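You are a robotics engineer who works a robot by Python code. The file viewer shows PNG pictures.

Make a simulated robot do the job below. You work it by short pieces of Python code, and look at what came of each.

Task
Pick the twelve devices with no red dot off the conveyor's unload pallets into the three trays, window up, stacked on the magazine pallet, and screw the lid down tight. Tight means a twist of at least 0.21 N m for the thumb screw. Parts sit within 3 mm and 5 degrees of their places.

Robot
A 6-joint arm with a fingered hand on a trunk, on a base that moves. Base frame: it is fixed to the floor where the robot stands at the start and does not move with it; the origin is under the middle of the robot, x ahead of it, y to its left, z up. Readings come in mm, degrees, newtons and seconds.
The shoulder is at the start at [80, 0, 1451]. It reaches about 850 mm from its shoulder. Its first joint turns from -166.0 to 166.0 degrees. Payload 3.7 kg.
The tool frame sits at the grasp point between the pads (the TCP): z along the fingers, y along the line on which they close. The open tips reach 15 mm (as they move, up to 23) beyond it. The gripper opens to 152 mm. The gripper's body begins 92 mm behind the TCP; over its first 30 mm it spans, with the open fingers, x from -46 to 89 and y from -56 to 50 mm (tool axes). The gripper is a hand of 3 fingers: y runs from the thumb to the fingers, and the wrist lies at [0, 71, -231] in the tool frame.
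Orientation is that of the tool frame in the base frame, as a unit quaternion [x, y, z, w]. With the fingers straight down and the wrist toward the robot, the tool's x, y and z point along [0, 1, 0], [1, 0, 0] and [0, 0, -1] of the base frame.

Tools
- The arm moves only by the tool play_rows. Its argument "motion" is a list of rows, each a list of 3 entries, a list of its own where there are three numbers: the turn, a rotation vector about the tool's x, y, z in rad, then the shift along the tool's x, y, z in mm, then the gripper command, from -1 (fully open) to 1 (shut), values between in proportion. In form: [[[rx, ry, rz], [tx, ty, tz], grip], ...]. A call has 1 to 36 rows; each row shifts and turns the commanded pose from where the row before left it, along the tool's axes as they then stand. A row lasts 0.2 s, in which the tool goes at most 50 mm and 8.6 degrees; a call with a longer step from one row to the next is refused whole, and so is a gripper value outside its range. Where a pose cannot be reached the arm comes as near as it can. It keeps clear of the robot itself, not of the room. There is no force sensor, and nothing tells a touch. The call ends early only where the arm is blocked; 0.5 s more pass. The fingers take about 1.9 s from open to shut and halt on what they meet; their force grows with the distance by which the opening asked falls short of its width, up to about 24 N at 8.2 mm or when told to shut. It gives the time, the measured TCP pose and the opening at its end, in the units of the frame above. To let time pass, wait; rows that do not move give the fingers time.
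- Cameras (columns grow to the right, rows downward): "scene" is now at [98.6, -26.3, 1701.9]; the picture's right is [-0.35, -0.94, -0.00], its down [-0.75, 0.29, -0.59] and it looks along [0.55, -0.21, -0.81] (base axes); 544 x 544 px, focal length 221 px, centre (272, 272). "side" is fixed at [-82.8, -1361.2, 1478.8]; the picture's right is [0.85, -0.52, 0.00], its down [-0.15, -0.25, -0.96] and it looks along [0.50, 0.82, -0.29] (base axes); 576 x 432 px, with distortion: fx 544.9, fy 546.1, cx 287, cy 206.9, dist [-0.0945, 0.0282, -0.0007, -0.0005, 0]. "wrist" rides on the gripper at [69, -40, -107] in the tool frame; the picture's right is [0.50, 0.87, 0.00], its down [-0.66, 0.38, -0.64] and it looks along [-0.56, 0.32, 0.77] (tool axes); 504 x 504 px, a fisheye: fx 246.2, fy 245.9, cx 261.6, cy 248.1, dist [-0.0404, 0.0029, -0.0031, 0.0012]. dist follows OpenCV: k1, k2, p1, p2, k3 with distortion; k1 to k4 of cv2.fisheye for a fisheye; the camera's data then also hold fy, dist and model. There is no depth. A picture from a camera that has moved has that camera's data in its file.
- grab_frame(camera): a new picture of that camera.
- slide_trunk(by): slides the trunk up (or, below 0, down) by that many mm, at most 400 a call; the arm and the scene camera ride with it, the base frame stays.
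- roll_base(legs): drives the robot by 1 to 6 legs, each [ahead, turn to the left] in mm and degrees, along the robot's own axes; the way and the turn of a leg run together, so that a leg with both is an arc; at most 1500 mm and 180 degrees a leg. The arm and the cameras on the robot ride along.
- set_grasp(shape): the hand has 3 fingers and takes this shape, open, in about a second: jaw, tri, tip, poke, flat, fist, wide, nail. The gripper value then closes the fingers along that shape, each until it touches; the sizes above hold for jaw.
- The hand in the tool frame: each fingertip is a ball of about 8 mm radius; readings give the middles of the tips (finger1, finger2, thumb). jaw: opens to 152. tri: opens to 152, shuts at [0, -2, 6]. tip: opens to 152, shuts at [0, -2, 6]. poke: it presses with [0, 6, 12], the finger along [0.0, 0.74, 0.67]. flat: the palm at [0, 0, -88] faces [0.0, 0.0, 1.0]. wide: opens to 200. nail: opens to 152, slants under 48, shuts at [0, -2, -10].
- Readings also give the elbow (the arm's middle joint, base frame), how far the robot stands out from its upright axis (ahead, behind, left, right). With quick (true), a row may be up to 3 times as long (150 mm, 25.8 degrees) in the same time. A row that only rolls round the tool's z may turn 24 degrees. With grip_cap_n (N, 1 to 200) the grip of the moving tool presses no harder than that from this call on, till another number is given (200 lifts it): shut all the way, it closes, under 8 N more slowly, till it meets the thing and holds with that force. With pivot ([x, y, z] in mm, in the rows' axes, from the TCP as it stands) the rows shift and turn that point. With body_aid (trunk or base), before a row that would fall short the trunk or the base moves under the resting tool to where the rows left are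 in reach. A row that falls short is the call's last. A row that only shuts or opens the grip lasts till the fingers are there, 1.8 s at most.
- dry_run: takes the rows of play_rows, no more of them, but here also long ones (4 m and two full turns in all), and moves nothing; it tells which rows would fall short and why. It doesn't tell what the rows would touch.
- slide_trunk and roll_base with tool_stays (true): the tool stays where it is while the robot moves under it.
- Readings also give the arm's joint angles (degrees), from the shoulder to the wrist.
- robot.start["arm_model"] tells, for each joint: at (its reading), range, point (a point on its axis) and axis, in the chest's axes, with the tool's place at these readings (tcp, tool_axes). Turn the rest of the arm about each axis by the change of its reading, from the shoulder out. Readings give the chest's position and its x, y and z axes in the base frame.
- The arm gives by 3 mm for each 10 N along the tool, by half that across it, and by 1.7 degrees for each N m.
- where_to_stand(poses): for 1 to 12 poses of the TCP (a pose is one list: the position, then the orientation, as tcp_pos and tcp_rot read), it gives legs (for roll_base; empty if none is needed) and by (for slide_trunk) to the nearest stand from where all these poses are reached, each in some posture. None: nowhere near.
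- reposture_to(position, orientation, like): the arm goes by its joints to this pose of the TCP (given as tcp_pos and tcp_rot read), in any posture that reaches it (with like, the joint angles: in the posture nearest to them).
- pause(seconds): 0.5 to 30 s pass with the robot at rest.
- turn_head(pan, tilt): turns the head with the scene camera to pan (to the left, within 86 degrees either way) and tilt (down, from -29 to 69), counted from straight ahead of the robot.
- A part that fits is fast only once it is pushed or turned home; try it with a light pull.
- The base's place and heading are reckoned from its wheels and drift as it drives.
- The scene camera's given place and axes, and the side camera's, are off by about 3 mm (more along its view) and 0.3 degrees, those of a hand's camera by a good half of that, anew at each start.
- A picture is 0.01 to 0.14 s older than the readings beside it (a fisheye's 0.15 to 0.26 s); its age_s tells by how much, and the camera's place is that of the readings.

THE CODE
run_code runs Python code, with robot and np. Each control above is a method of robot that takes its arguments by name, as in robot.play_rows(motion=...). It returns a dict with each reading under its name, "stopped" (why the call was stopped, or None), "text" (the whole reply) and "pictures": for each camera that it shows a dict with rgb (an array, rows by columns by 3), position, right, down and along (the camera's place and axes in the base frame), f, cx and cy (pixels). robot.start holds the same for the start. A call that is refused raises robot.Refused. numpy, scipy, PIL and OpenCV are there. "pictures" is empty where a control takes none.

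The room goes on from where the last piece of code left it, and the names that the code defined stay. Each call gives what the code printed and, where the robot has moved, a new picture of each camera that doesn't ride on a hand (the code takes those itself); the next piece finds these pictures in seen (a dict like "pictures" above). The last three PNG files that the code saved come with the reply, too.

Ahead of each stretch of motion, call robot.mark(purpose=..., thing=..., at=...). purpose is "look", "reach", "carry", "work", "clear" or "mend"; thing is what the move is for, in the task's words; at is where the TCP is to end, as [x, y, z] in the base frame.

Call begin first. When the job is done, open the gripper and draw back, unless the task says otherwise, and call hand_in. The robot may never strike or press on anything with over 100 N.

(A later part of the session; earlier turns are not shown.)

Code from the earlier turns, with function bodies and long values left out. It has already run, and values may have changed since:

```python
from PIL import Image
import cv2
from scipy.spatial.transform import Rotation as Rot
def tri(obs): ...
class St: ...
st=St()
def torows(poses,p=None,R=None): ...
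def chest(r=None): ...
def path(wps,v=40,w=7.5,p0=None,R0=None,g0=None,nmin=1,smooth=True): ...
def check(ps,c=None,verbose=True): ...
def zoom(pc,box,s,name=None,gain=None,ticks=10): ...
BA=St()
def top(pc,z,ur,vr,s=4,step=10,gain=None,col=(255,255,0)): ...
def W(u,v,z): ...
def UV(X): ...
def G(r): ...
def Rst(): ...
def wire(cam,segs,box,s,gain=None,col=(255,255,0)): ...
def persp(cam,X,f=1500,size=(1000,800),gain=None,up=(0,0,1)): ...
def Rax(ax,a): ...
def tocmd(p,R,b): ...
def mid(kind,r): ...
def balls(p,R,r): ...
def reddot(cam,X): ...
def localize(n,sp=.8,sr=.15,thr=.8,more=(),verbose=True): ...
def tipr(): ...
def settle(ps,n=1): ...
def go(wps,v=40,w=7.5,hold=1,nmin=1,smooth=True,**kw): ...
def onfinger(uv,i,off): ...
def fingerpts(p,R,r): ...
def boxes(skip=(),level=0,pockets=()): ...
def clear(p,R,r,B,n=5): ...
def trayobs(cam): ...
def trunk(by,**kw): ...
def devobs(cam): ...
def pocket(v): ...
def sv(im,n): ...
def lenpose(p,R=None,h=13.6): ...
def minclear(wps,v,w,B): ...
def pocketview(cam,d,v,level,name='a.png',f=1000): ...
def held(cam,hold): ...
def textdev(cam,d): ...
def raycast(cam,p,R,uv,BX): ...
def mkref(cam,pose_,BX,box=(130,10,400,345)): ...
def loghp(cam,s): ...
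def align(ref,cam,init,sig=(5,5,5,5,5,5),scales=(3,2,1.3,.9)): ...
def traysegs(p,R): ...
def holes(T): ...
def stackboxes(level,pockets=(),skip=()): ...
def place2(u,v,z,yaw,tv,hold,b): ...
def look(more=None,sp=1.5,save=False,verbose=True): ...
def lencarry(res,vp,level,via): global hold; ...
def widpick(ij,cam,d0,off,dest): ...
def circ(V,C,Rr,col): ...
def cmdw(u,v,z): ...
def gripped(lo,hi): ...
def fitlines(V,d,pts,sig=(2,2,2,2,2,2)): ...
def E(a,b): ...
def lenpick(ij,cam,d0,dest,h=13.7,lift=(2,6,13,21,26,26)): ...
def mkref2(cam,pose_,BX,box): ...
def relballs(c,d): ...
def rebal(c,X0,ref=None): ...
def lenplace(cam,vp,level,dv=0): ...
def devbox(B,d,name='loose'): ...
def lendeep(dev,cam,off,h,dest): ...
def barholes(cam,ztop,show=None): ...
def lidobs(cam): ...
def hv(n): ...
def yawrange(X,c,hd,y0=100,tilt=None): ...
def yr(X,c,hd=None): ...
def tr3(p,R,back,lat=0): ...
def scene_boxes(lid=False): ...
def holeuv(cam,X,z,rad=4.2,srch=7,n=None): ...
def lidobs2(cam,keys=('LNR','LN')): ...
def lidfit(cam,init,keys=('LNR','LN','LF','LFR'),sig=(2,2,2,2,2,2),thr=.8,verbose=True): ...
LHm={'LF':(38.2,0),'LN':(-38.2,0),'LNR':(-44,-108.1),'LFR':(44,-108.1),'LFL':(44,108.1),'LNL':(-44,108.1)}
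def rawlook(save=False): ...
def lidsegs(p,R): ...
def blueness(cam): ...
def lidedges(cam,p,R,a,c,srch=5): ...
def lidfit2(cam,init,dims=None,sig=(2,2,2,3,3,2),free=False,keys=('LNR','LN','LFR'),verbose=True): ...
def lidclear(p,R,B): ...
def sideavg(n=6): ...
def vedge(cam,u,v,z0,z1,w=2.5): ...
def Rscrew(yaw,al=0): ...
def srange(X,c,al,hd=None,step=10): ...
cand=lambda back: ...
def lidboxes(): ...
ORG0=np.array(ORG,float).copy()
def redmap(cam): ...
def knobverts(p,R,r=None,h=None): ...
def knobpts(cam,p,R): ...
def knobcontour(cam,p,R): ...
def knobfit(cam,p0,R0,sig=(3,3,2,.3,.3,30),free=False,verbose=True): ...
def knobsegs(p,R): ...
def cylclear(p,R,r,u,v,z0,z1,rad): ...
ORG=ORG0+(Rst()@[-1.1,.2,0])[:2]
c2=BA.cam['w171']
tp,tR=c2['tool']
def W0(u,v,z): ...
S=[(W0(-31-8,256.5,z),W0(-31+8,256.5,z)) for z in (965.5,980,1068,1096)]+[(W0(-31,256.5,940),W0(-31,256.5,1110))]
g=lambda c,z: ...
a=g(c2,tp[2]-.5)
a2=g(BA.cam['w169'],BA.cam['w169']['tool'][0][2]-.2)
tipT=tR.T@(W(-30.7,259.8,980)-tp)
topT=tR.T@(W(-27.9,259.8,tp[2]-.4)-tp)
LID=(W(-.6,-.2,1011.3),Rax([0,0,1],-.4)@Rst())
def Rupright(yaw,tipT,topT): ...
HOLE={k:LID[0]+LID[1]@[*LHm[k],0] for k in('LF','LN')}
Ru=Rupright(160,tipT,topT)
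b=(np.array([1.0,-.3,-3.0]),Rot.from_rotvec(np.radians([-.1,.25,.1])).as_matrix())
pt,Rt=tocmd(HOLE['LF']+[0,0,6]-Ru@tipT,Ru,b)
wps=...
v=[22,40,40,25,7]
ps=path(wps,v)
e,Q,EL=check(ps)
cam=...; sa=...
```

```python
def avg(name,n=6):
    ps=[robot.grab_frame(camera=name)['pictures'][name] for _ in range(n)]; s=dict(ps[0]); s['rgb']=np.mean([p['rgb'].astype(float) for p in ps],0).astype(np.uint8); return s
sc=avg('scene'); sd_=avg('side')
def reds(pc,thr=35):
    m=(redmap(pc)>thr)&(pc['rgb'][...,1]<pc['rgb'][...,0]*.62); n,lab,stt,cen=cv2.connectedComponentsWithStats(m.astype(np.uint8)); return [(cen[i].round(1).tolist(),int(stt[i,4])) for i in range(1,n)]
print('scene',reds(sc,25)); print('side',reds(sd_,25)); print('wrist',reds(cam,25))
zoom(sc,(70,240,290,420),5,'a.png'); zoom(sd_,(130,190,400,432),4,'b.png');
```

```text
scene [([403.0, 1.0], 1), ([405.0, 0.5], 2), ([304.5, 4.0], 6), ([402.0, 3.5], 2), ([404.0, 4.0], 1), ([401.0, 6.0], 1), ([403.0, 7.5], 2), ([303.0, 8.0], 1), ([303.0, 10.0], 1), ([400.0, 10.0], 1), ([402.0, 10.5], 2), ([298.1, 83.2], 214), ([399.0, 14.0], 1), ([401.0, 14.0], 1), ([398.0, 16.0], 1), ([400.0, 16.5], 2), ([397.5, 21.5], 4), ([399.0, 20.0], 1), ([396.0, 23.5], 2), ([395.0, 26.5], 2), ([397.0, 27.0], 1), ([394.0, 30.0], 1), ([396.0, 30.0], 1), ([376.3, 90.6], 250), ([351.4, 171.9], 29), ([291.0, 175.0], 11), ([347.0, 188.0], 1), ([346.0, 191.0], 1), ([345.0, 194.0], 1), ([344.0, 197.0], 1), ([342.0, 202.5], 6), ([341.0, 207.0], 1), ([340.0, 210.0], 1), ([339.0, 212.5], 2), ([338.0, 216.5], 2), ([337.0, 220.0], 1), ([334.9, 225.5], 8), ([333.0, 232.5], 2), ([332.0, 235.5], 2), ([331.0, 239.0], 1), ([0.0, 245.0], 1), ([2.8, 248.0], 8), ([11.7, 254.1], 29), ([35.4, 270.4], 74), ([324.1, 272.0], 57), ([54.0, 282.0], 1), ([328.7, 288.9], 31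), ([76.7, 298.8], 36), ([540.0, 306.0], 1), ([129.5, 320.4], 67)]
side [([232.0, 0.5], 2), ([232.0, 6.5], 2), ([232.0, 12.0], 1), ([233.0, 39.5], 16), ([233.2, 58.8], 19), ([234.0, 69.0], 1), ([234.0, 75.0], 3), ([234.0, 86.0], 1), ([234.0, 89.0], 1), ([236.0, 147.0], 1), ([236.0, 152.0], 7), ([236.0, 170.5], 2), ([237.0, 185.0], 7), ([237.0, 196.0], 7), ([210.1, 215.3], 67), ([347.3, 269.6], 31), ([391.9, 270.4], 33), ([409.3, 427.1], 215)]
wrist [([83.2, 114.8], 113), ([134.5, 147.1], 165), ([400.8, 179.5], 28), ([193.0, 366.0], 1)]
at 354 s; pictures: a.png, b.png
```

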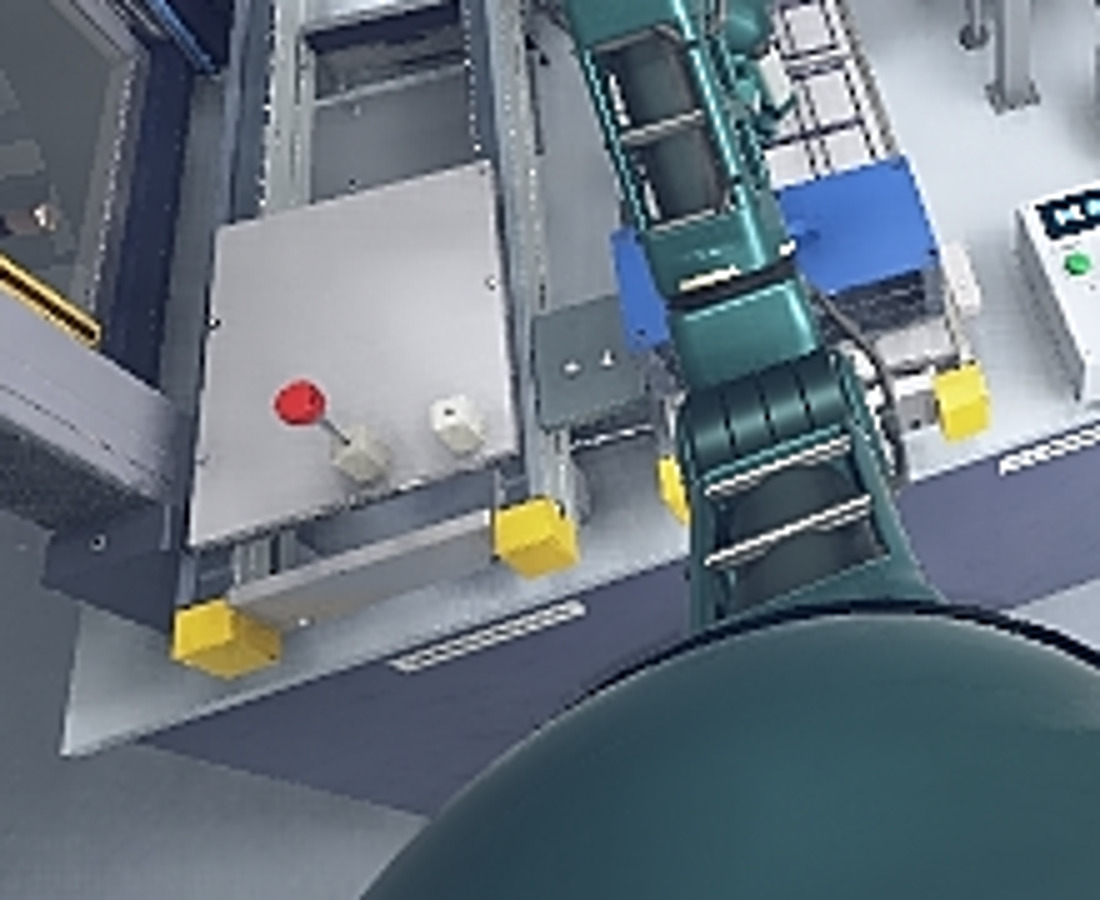

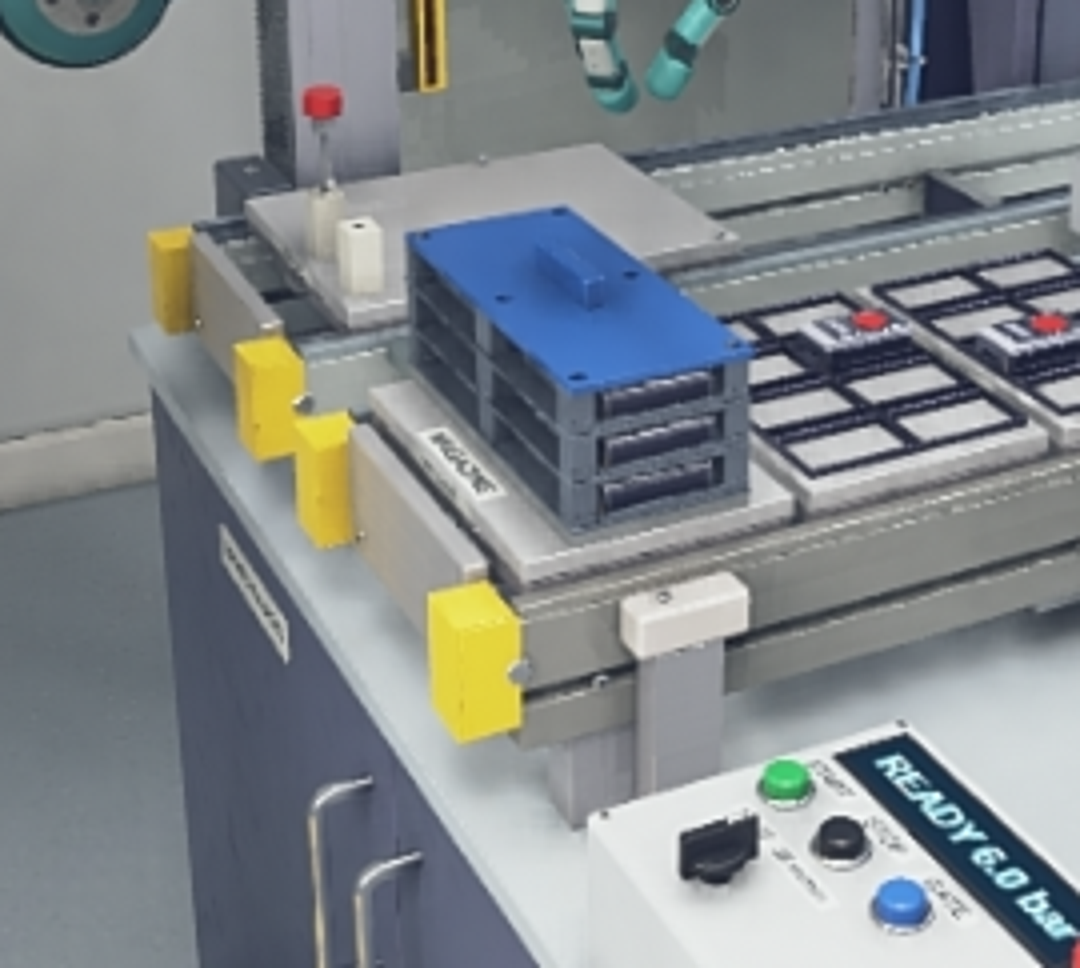

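```python
tgt=W(-5,235,1110); robot.mark(purpose='look',thing='thumb screw',at=tgt.tolist())
go([(tgt,Rscrew(160),G(26))],v=40); cam=rawlook(True); sc=avg('scene'); sd_=avg('side')
print('scene',[r_ for r_ in reds(sc,25) if r_[0][1]>230]); print('wrist',reds(cam,20))
zoom(sc,(70,240,290,420),5,'a.png');
```

```text
rows 9 maxerr 0.0 qmin [ -30.   36.    0.   78.  -30.  -93. -161.] qmax [  -3.   41.    0.   93.  -16.  -91. -137.] lowest elbow [ 190. -328. 1222.]
t 356.4 tcp [ 470.1 -170.2 1106.1] yaw 154.9 z [-0.01 -0.   -1.  ] err [ 0.45  0.37 -3.9 ] [-0.21  0.54  0.07] gap 35.4 stop None
  q [-29.8, 41.4, 0.0, 77.1, -30.2, -91.2, -136.9] chest [-118.9, -355.1, 1476.3] tips [[23.1, 13.2, 6.1], [-23.2, 12.6, 5.6], [-0.5, -26.9, 6.0]]
w173
scene [([333.0, 232.5], 2), ([332.0, 235.5], 2), ([219.5, 243.4], 19), ([0.0, 245.0], 1), ([2.7, 248.0], 7), ([11.4, 253.9], 31), ([35.2, 270.2], 74), ([211.8, 260.8], 19), ([324.1, 272.0], 57), ([54.0, 282.0], 1), ([328.8, 289.1], 32), ([73.6, 296.5], 17), ([81.5, 301.5], 2), ([540.0, 306.0], 1)]
wrist [([408.1, 132.9], 31), ([279.8, 260.8], 121)]
at 356 s; pictures: scene, side, w173.png, a.png
```

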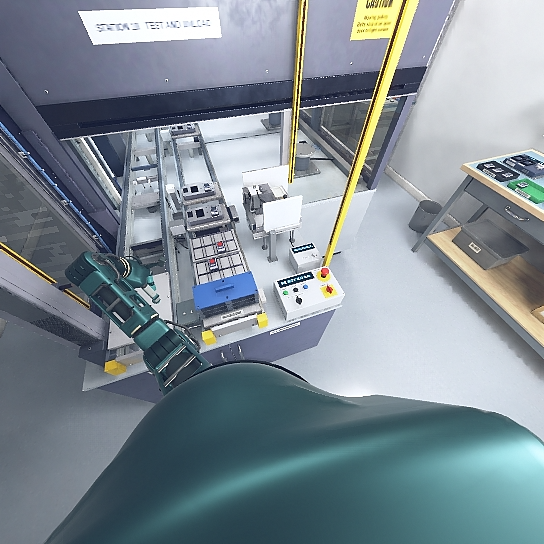

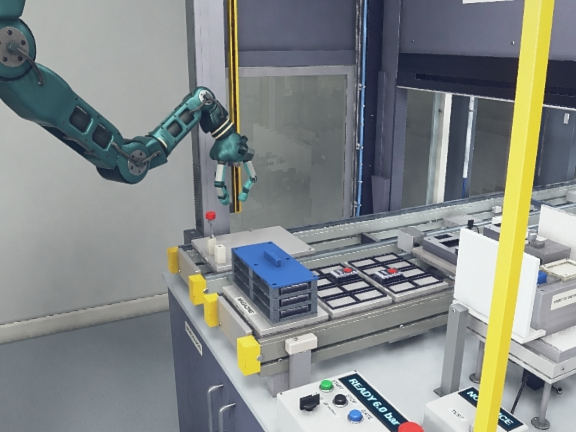

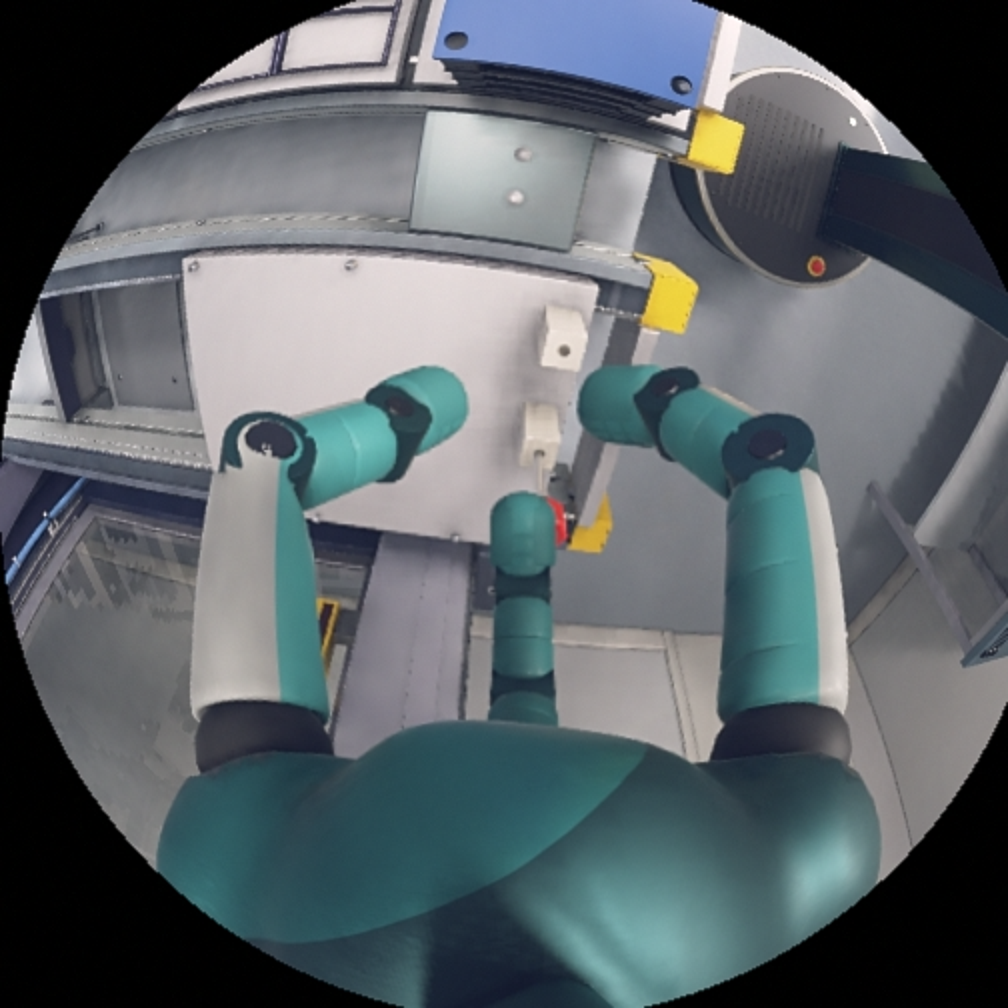

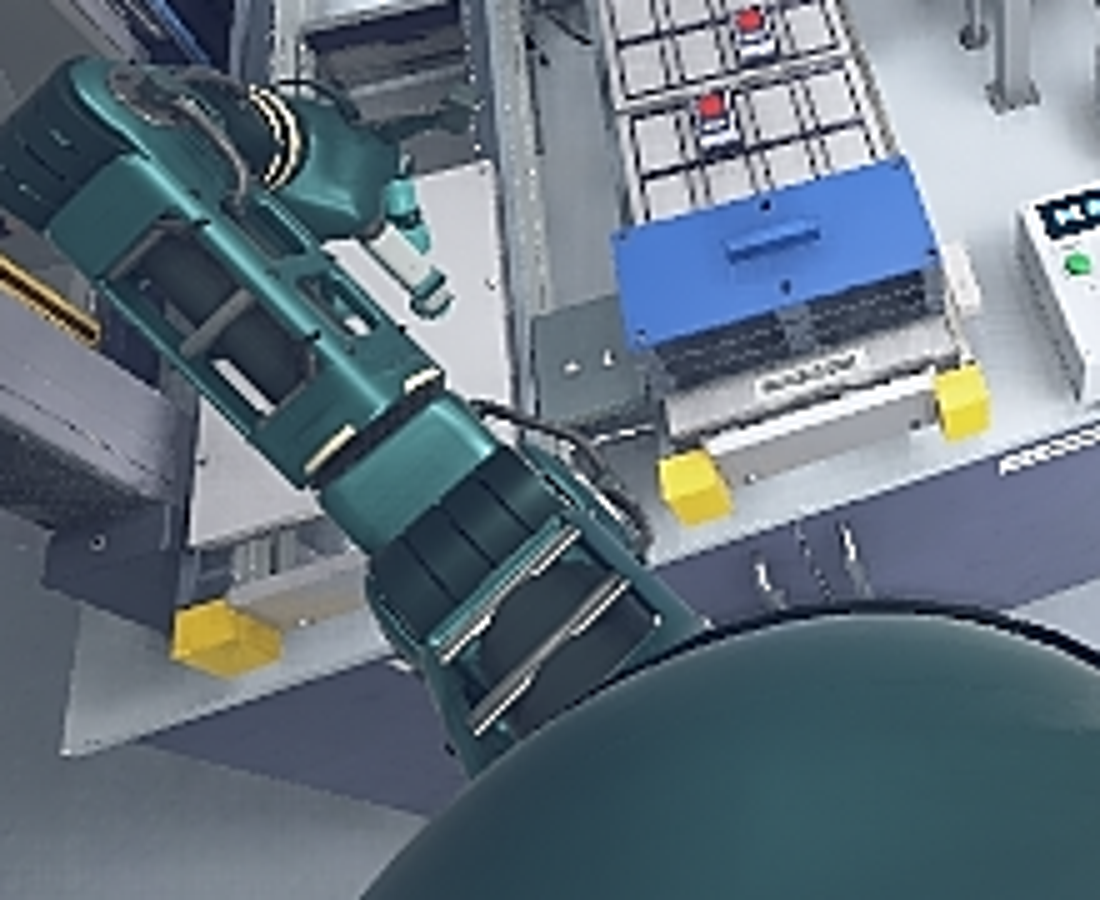

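```python
wa=avg('wrist',8); wa2=dict(cam); wa2['rgb']=wa['rgb']
def redenh(pc):
    im=cv2.GaussianBlur(pc['rgb'].astype(np.float32),(0,0),.6); r=(im[...,0]-np.maximum(im[...,1],im[...,2]))/(im.sum(2)/3+20); o=(pc['rgb'].astype(np.float32)/255)**.6*160; o[...,0]+=np.clip(r*900,0,255); o[...,1:]*=(1-np.clip(r*4,0,1))[...,None]; return np.clip(o,0,255).astype(np.uint8)
Image.fromarray(redenh(wa)).resize((1008,1008),Image.BICUBIC).save('a.png'); Image.fromarray(redenh(sc)).resize((1088,1088),Image.BICUBIC).save('b.png')
s0=robot.start['pictures']['side']['rgb'].astype(np.float32); s1=sd_['rgb'].astype(np.float32); s0*=np.median(s1/(s0+1),axis=(0,1)); d=cv2.GaussianBlur(np.abs(s1-s0).max(2),(0,0),.8)
Image.fromarray(np.clip(s1*.4+d[...,None]*np.array([4,2,0]),0,255).astype(np.uint8)).resize((1152,864)).save('c.png')
```

```text
at 356 s; pictures: a.png, b.png, c.png
```

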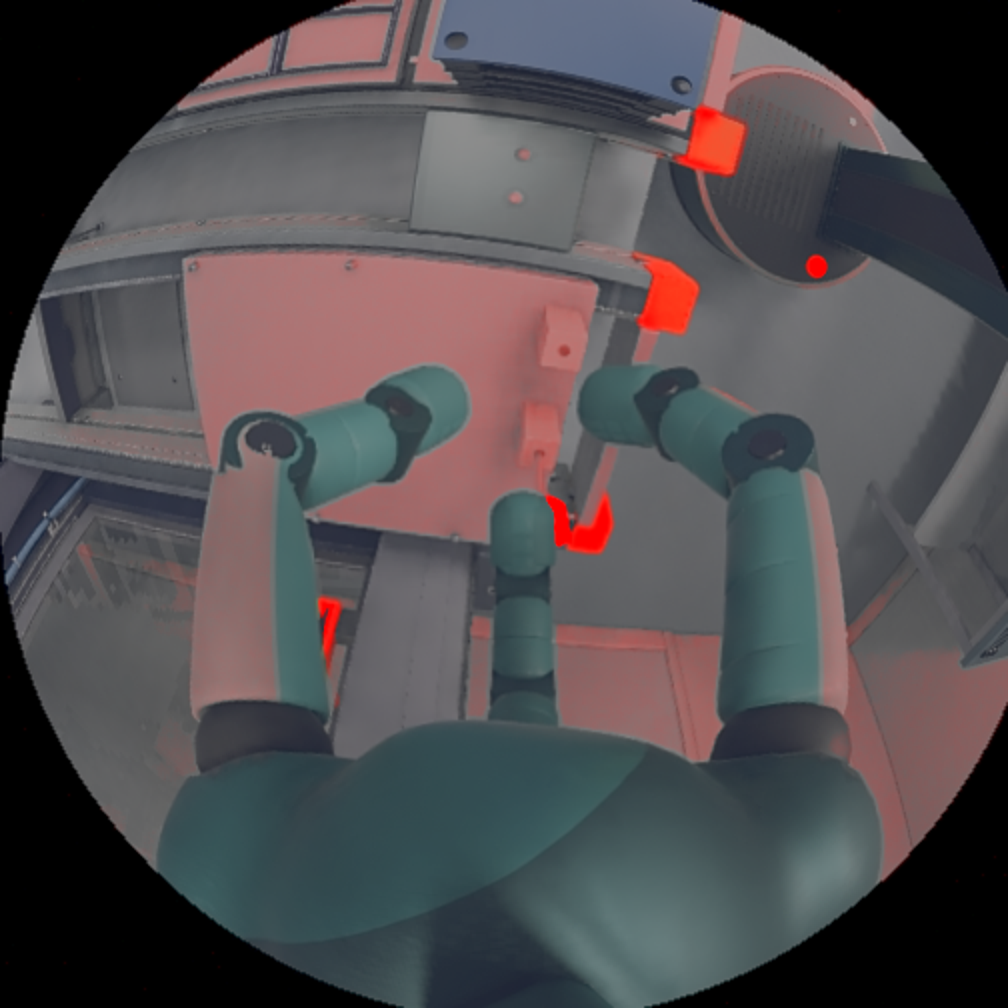

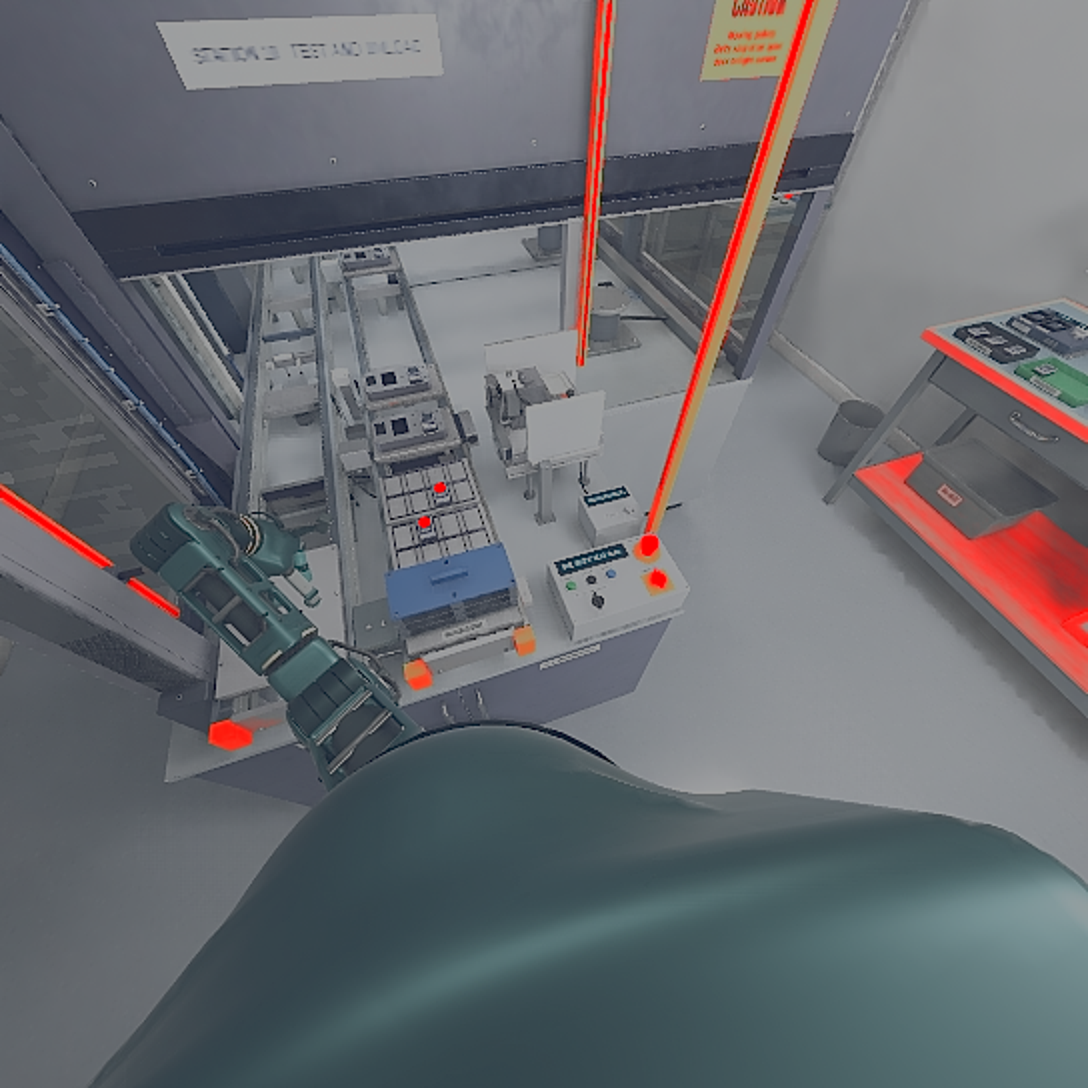

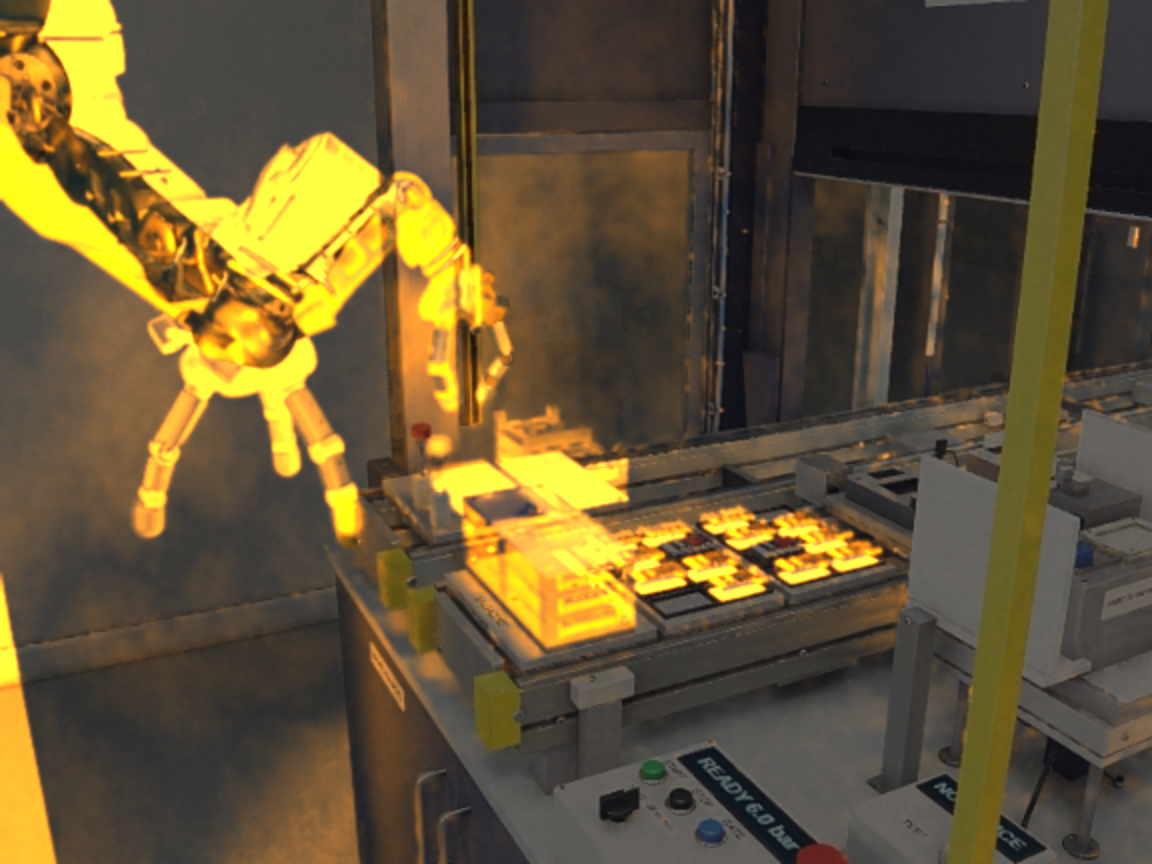

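```python
def T2(sp_,dp): 
    s=dict(sd_); s['position']=np.array(sd_['position'])+np.r_[ORG-ORG0,0]; X,e=tri([(sc,sp_),(s,dp)]); return UV(X).round(),np.round(e,1).tolist()
S_=lambda x,y:(70+x/5-.4,240+y/5-.4); D_=lambda x,y:(130+x/4-.4,190+y/4-.4)
print('bench corner',T2(S_(65,753),D_(130,337)))
print('right yellow top NR',T2(S_(945,402),D_(455,622)),'bottom',T2(S_(952,441),D_(462,742)))
print('mid yellow bottom',T2(S_(692,526),D_(318,548)), 'mid-left yellow bottom',T2(S_(535,576),D_(258,461)))
zoom(sd_,(150,240,400,432),5,'a.png',(0,230));
sv(top(wa2,800,(-160,420),(-20,420),2.2,step=20,gain=(0,200)),'b.png')
```

```text
bench corner (array([-99., 635., 751.]), [[-0.0, -0.4], [-0.4, 0.2]])
right yellow top NR (array([-104.,  -95.,  889.]), [[-0.1, -0.3], [-0.6, 0.4]]) bottom (array([-105.,  -97.,  817.]), [[-0.2, -1.0], [-1.9, 1.1]])
mid yellow bottom (array([-107.,  128.,  817.]), [[-0.1, -0.8], [-1.2, 0.6]]) mid-left yellow bottom (array([-105.,  253.,  817.]), [[-0.1, -0.8], [-1.0, 0.6]])
at 356 s; pictures: a.png, b.png
```

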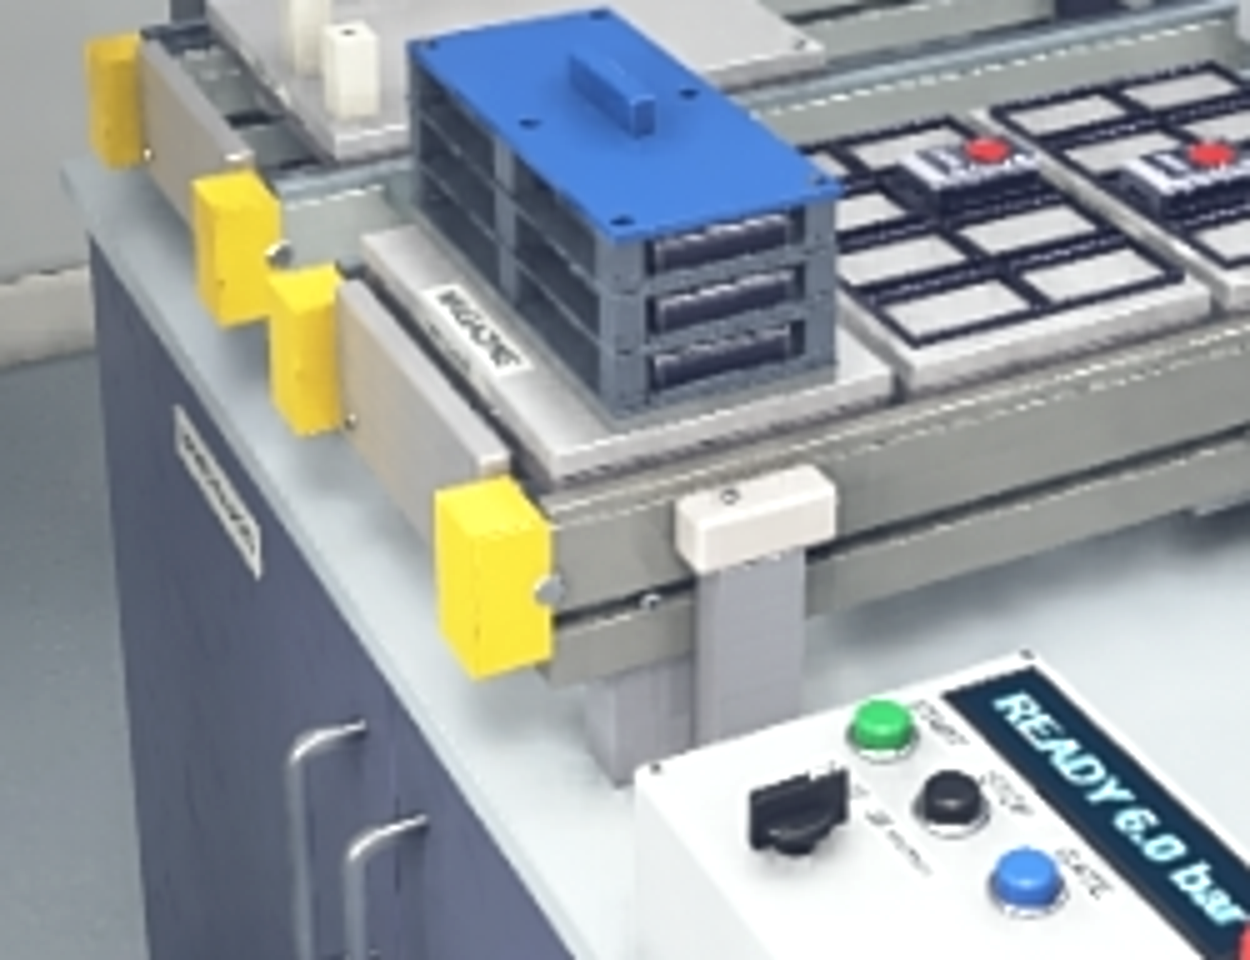

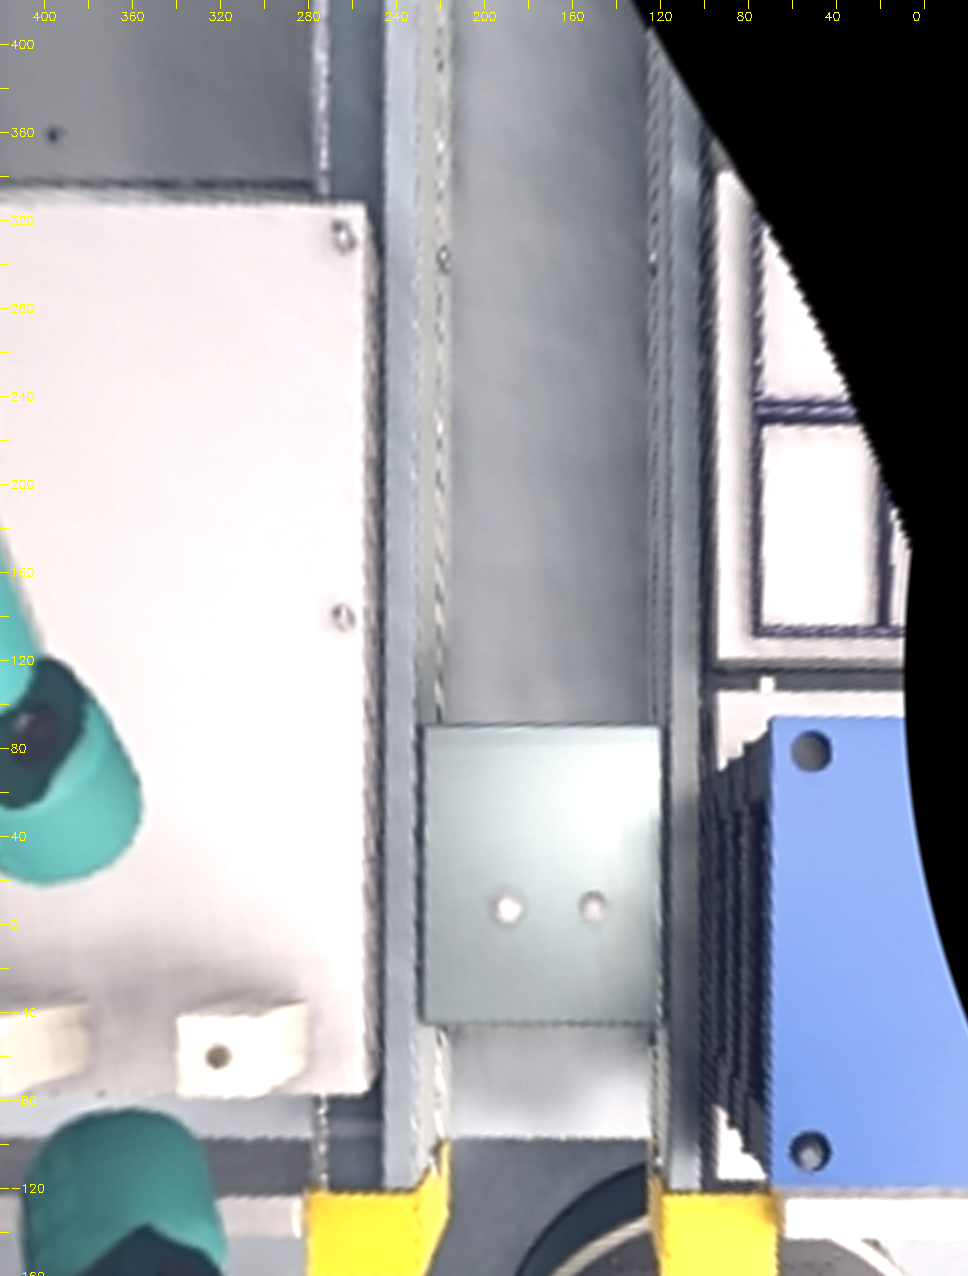

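```python
c0=np.array(st.r['chest position']); HD=HDn=float(np.degrees(np.arctan2(chest()[1][1,0],chest()[1][0,0]))); cc=c0.copy()
tgt=W(-215,235,1010); Rl=Rax([0,-1,0],12)@Rscrew(160); wps=[(W(-120,235,1085),None,None),(tgt,Rl,None)]
ps=path(wps,40); e,Q,EL=check(ps); print(robot.dry_run(motion=torows(ps))['text'][:200])
if e<.5:
    robot.mark(purpose='look',thing='thumb screw',at=tgt.tolist()); go(wps,40); cam=rawlook(True); print(reds(cam,20))
```

```text
rows 8 maxerr 0.0 qmin [ -55.    4.    0.   83.  -49. -103. -138.] qmax [ -31.   39.    0.  113.  -31.  -94. -115.] lowest elbow [  -4. -315. 1138.]
every row is in reach
fingertips at the last pose, as now bent (base frame): [[241.0, -168.0, 997.0], [260.0, -127.0, 1000.0], [286.0, -164.0, 1006.0]]
rows 9 maxerr 0.0 qmin [ -55.    4.    0.   83.  -49. -103. -138.] qmax [ -31.   39.    0.  113.  -31.  -94. -115.] lowest elbow [  -4. -315. 1138.]
t 358.4 tcp [ 261.  -153.1 1007.4] yaw 154.3 z [ 0.2  -0.02 -0.98] err [ 0.51 -1.32 -2.6 ] [ 0.04  0.12 -0.17] gap 35.4 stop None
  q [-55.2, 3.5, 0.0, 112.2, -48.6, -94.0, -114.9] chest [-119.4, -355.1, 1476.3] tips [[23.1, 13.2, 6.1], [-23.2, 12.6, 5.6], [-0.5, -26.9, 6.0]]
w174
[([424.7, 142.8], 53), ([66.4, 273.6], 454), ([72.0, 294.0], 1), ([68.3, 299.7], 3), ([64.1, 305.6], 11), ([59.4, 312.2], 5), ([55.4, 317.8], 5), ([49.8, 325.8], 19), ([46.5, 332.5], 2), ([45.0, 335.0], 1), ([38.0, 343.0], 1), ([36.5, 345.5], 2)]
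at 358 s; pictures: scene, side, w174.png
```

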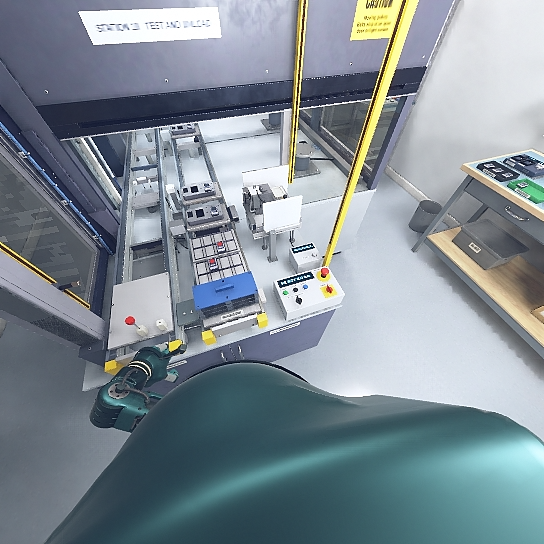

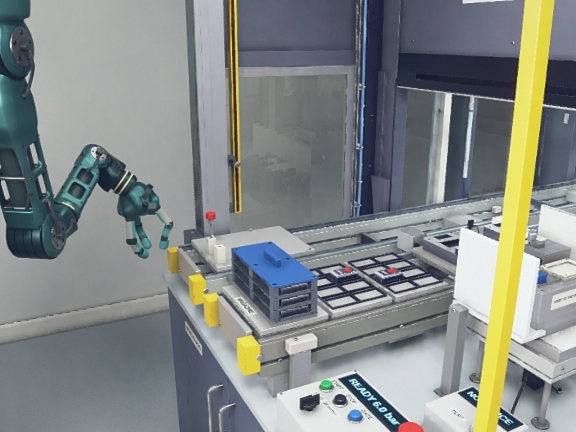

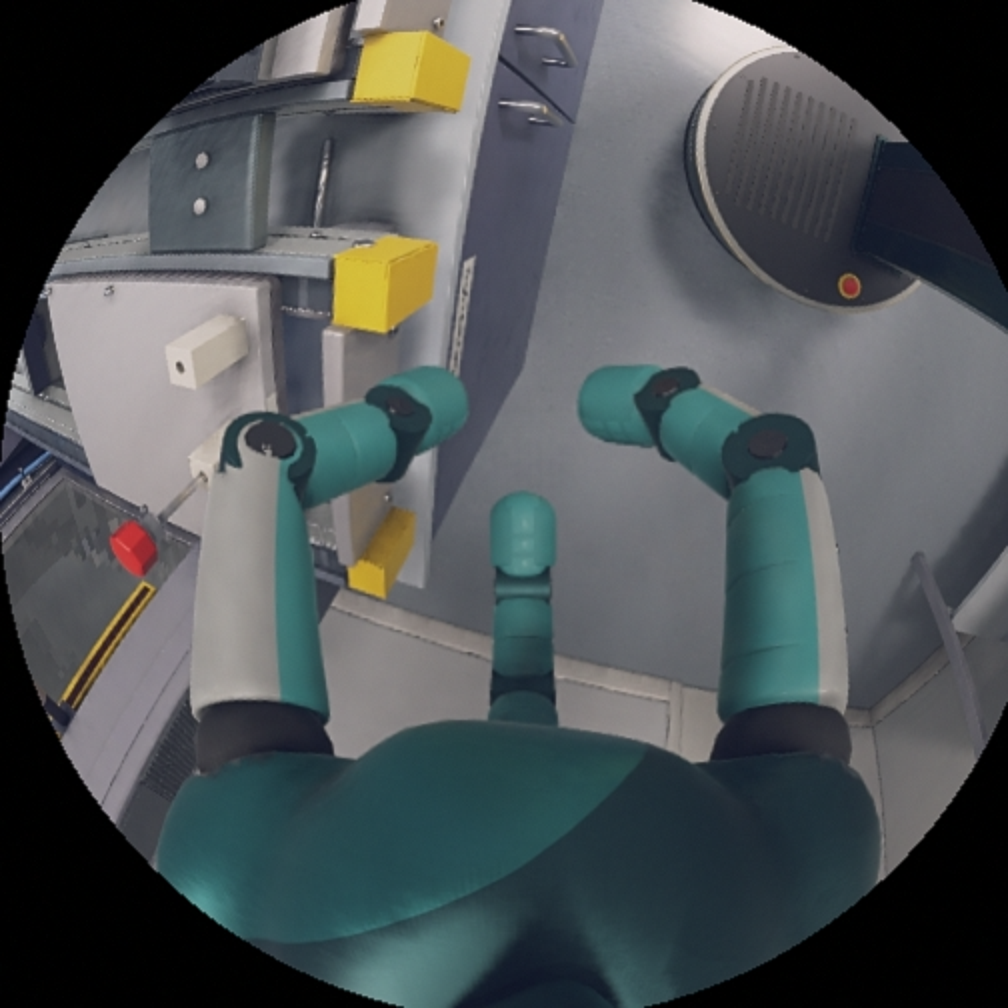

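```python
wa=avg('wrist',8); cam['rgb']=wa['rgb']; sc=avg('scene',8)
sv(np.hstack([top(cam,753,(-120,140),(80,300),3.4,step=10,gain=(0,200)),top(sc,753,(-120,140),(80,300),3.4,step=10,gain=(0,200))]),'a.png')
V=persp(cam,W(20,190,770),1400,(1100,900),(0,200)); sv(V['rgb'],'b.png'); print(UV(cam['position']),UV(sc['position']))
```

```text
[-223.65  155.39 1115.69] [-475.28  -24.86 1727.1 ]
at 358 s; pictures: a.png, b.png
```

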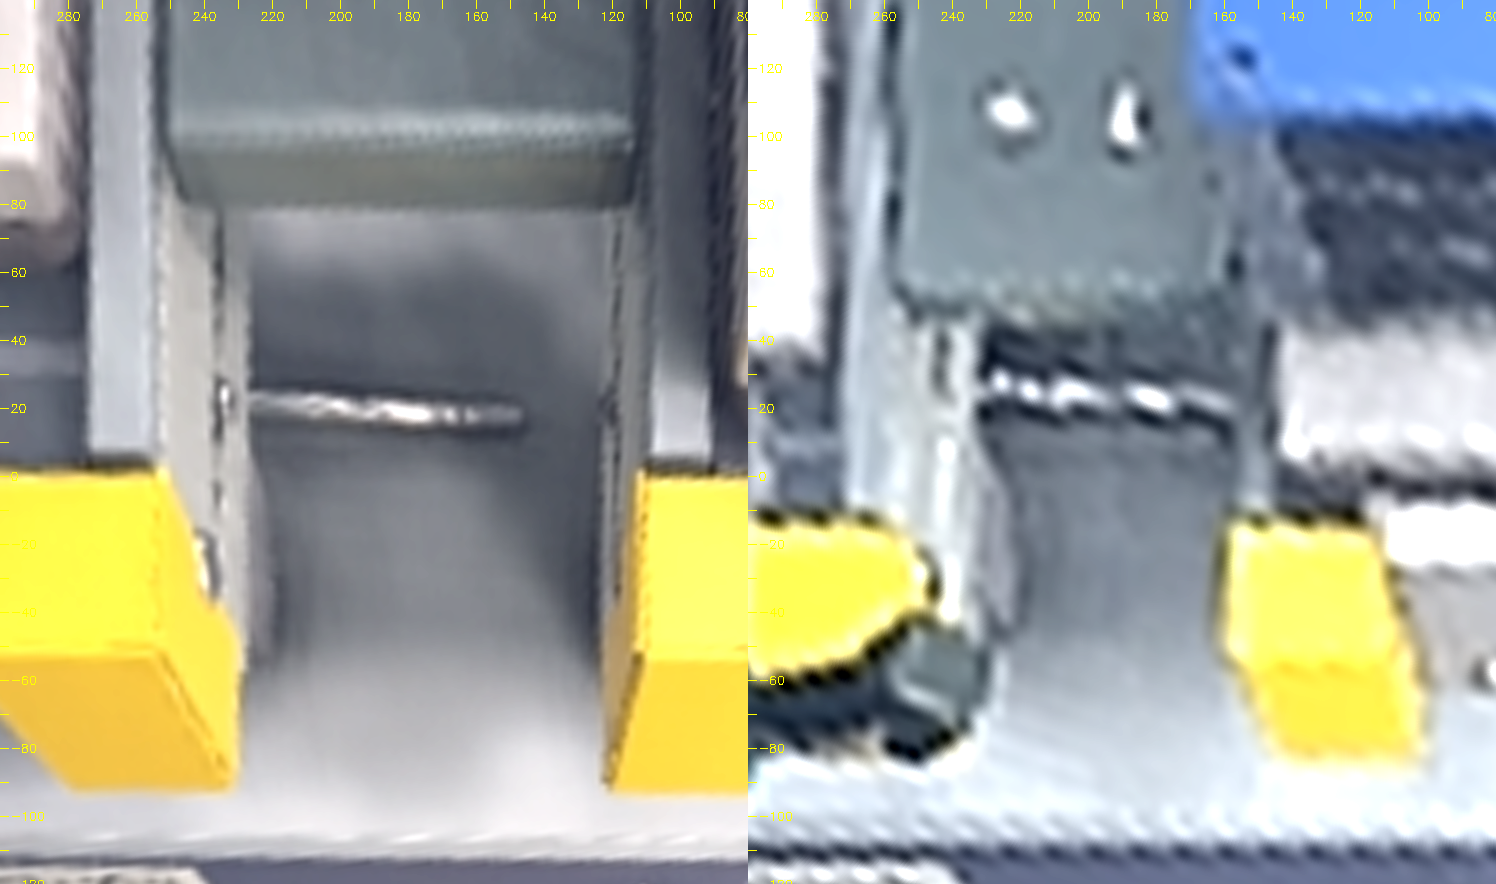

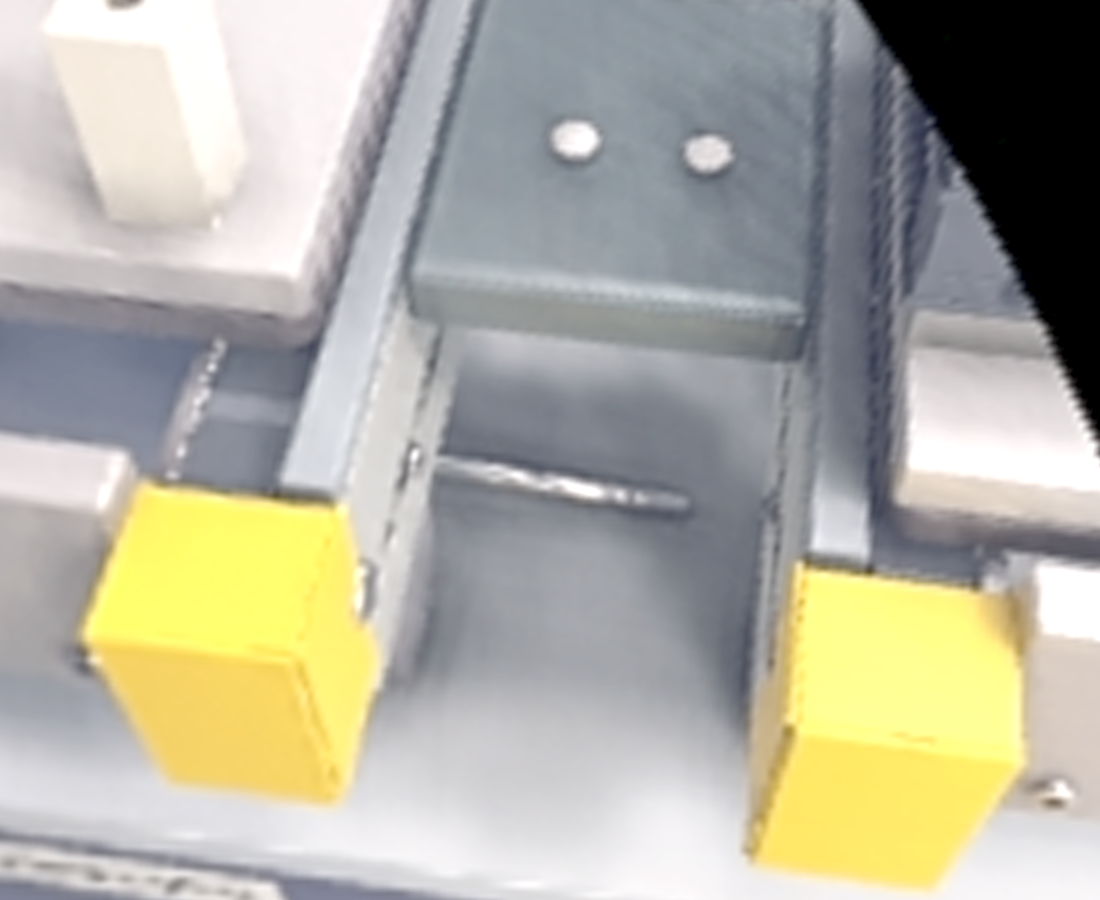

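```python
for r_ in (8,14,18,26):
    F=fingerpts(np.zeros(3),np.eye(3),[r_]*3); print(r_,[(round(float(np.hypot(*F[i,:2])),1),round(float(F[i,2]),1)) for i in (0,8,17,26)])
c174=BA.cam['w174']; c173=BA.cam['w173']; c173['rgb']=wa2['rgb']; c171=BA.cam['w171']; c169=BA.cam['w169']
VA=persp(c174,W(-60,172,830),1000,(1000,900),(0,220)); VB=persp(c173,W(-60,172,830),1100,(900,900),(0,220),up=Rst()@[1,0,0])
sv(VA['rgb'],'a.png'); sv(VB['rgb'],'b.png')
```

```text
8 [(10.6, 8.7), (29.0, -9.2), (48.3, -40.3), (38.0, -88.0)]
14 [(16.6, 8.7), (33.9, -9.8), (50.8, -41.5), (38.0, -88.0)]
18 [(20.6, 8.7), (37.2, -10.1), (52.5, -42.3), (38.0, -88.0)]
26 [(28.6, 8.7), (43.8, -10.8), (55.9, -44.0), (38.0, -88.0)]
at 358 s; pictures: a.png, b.png
```

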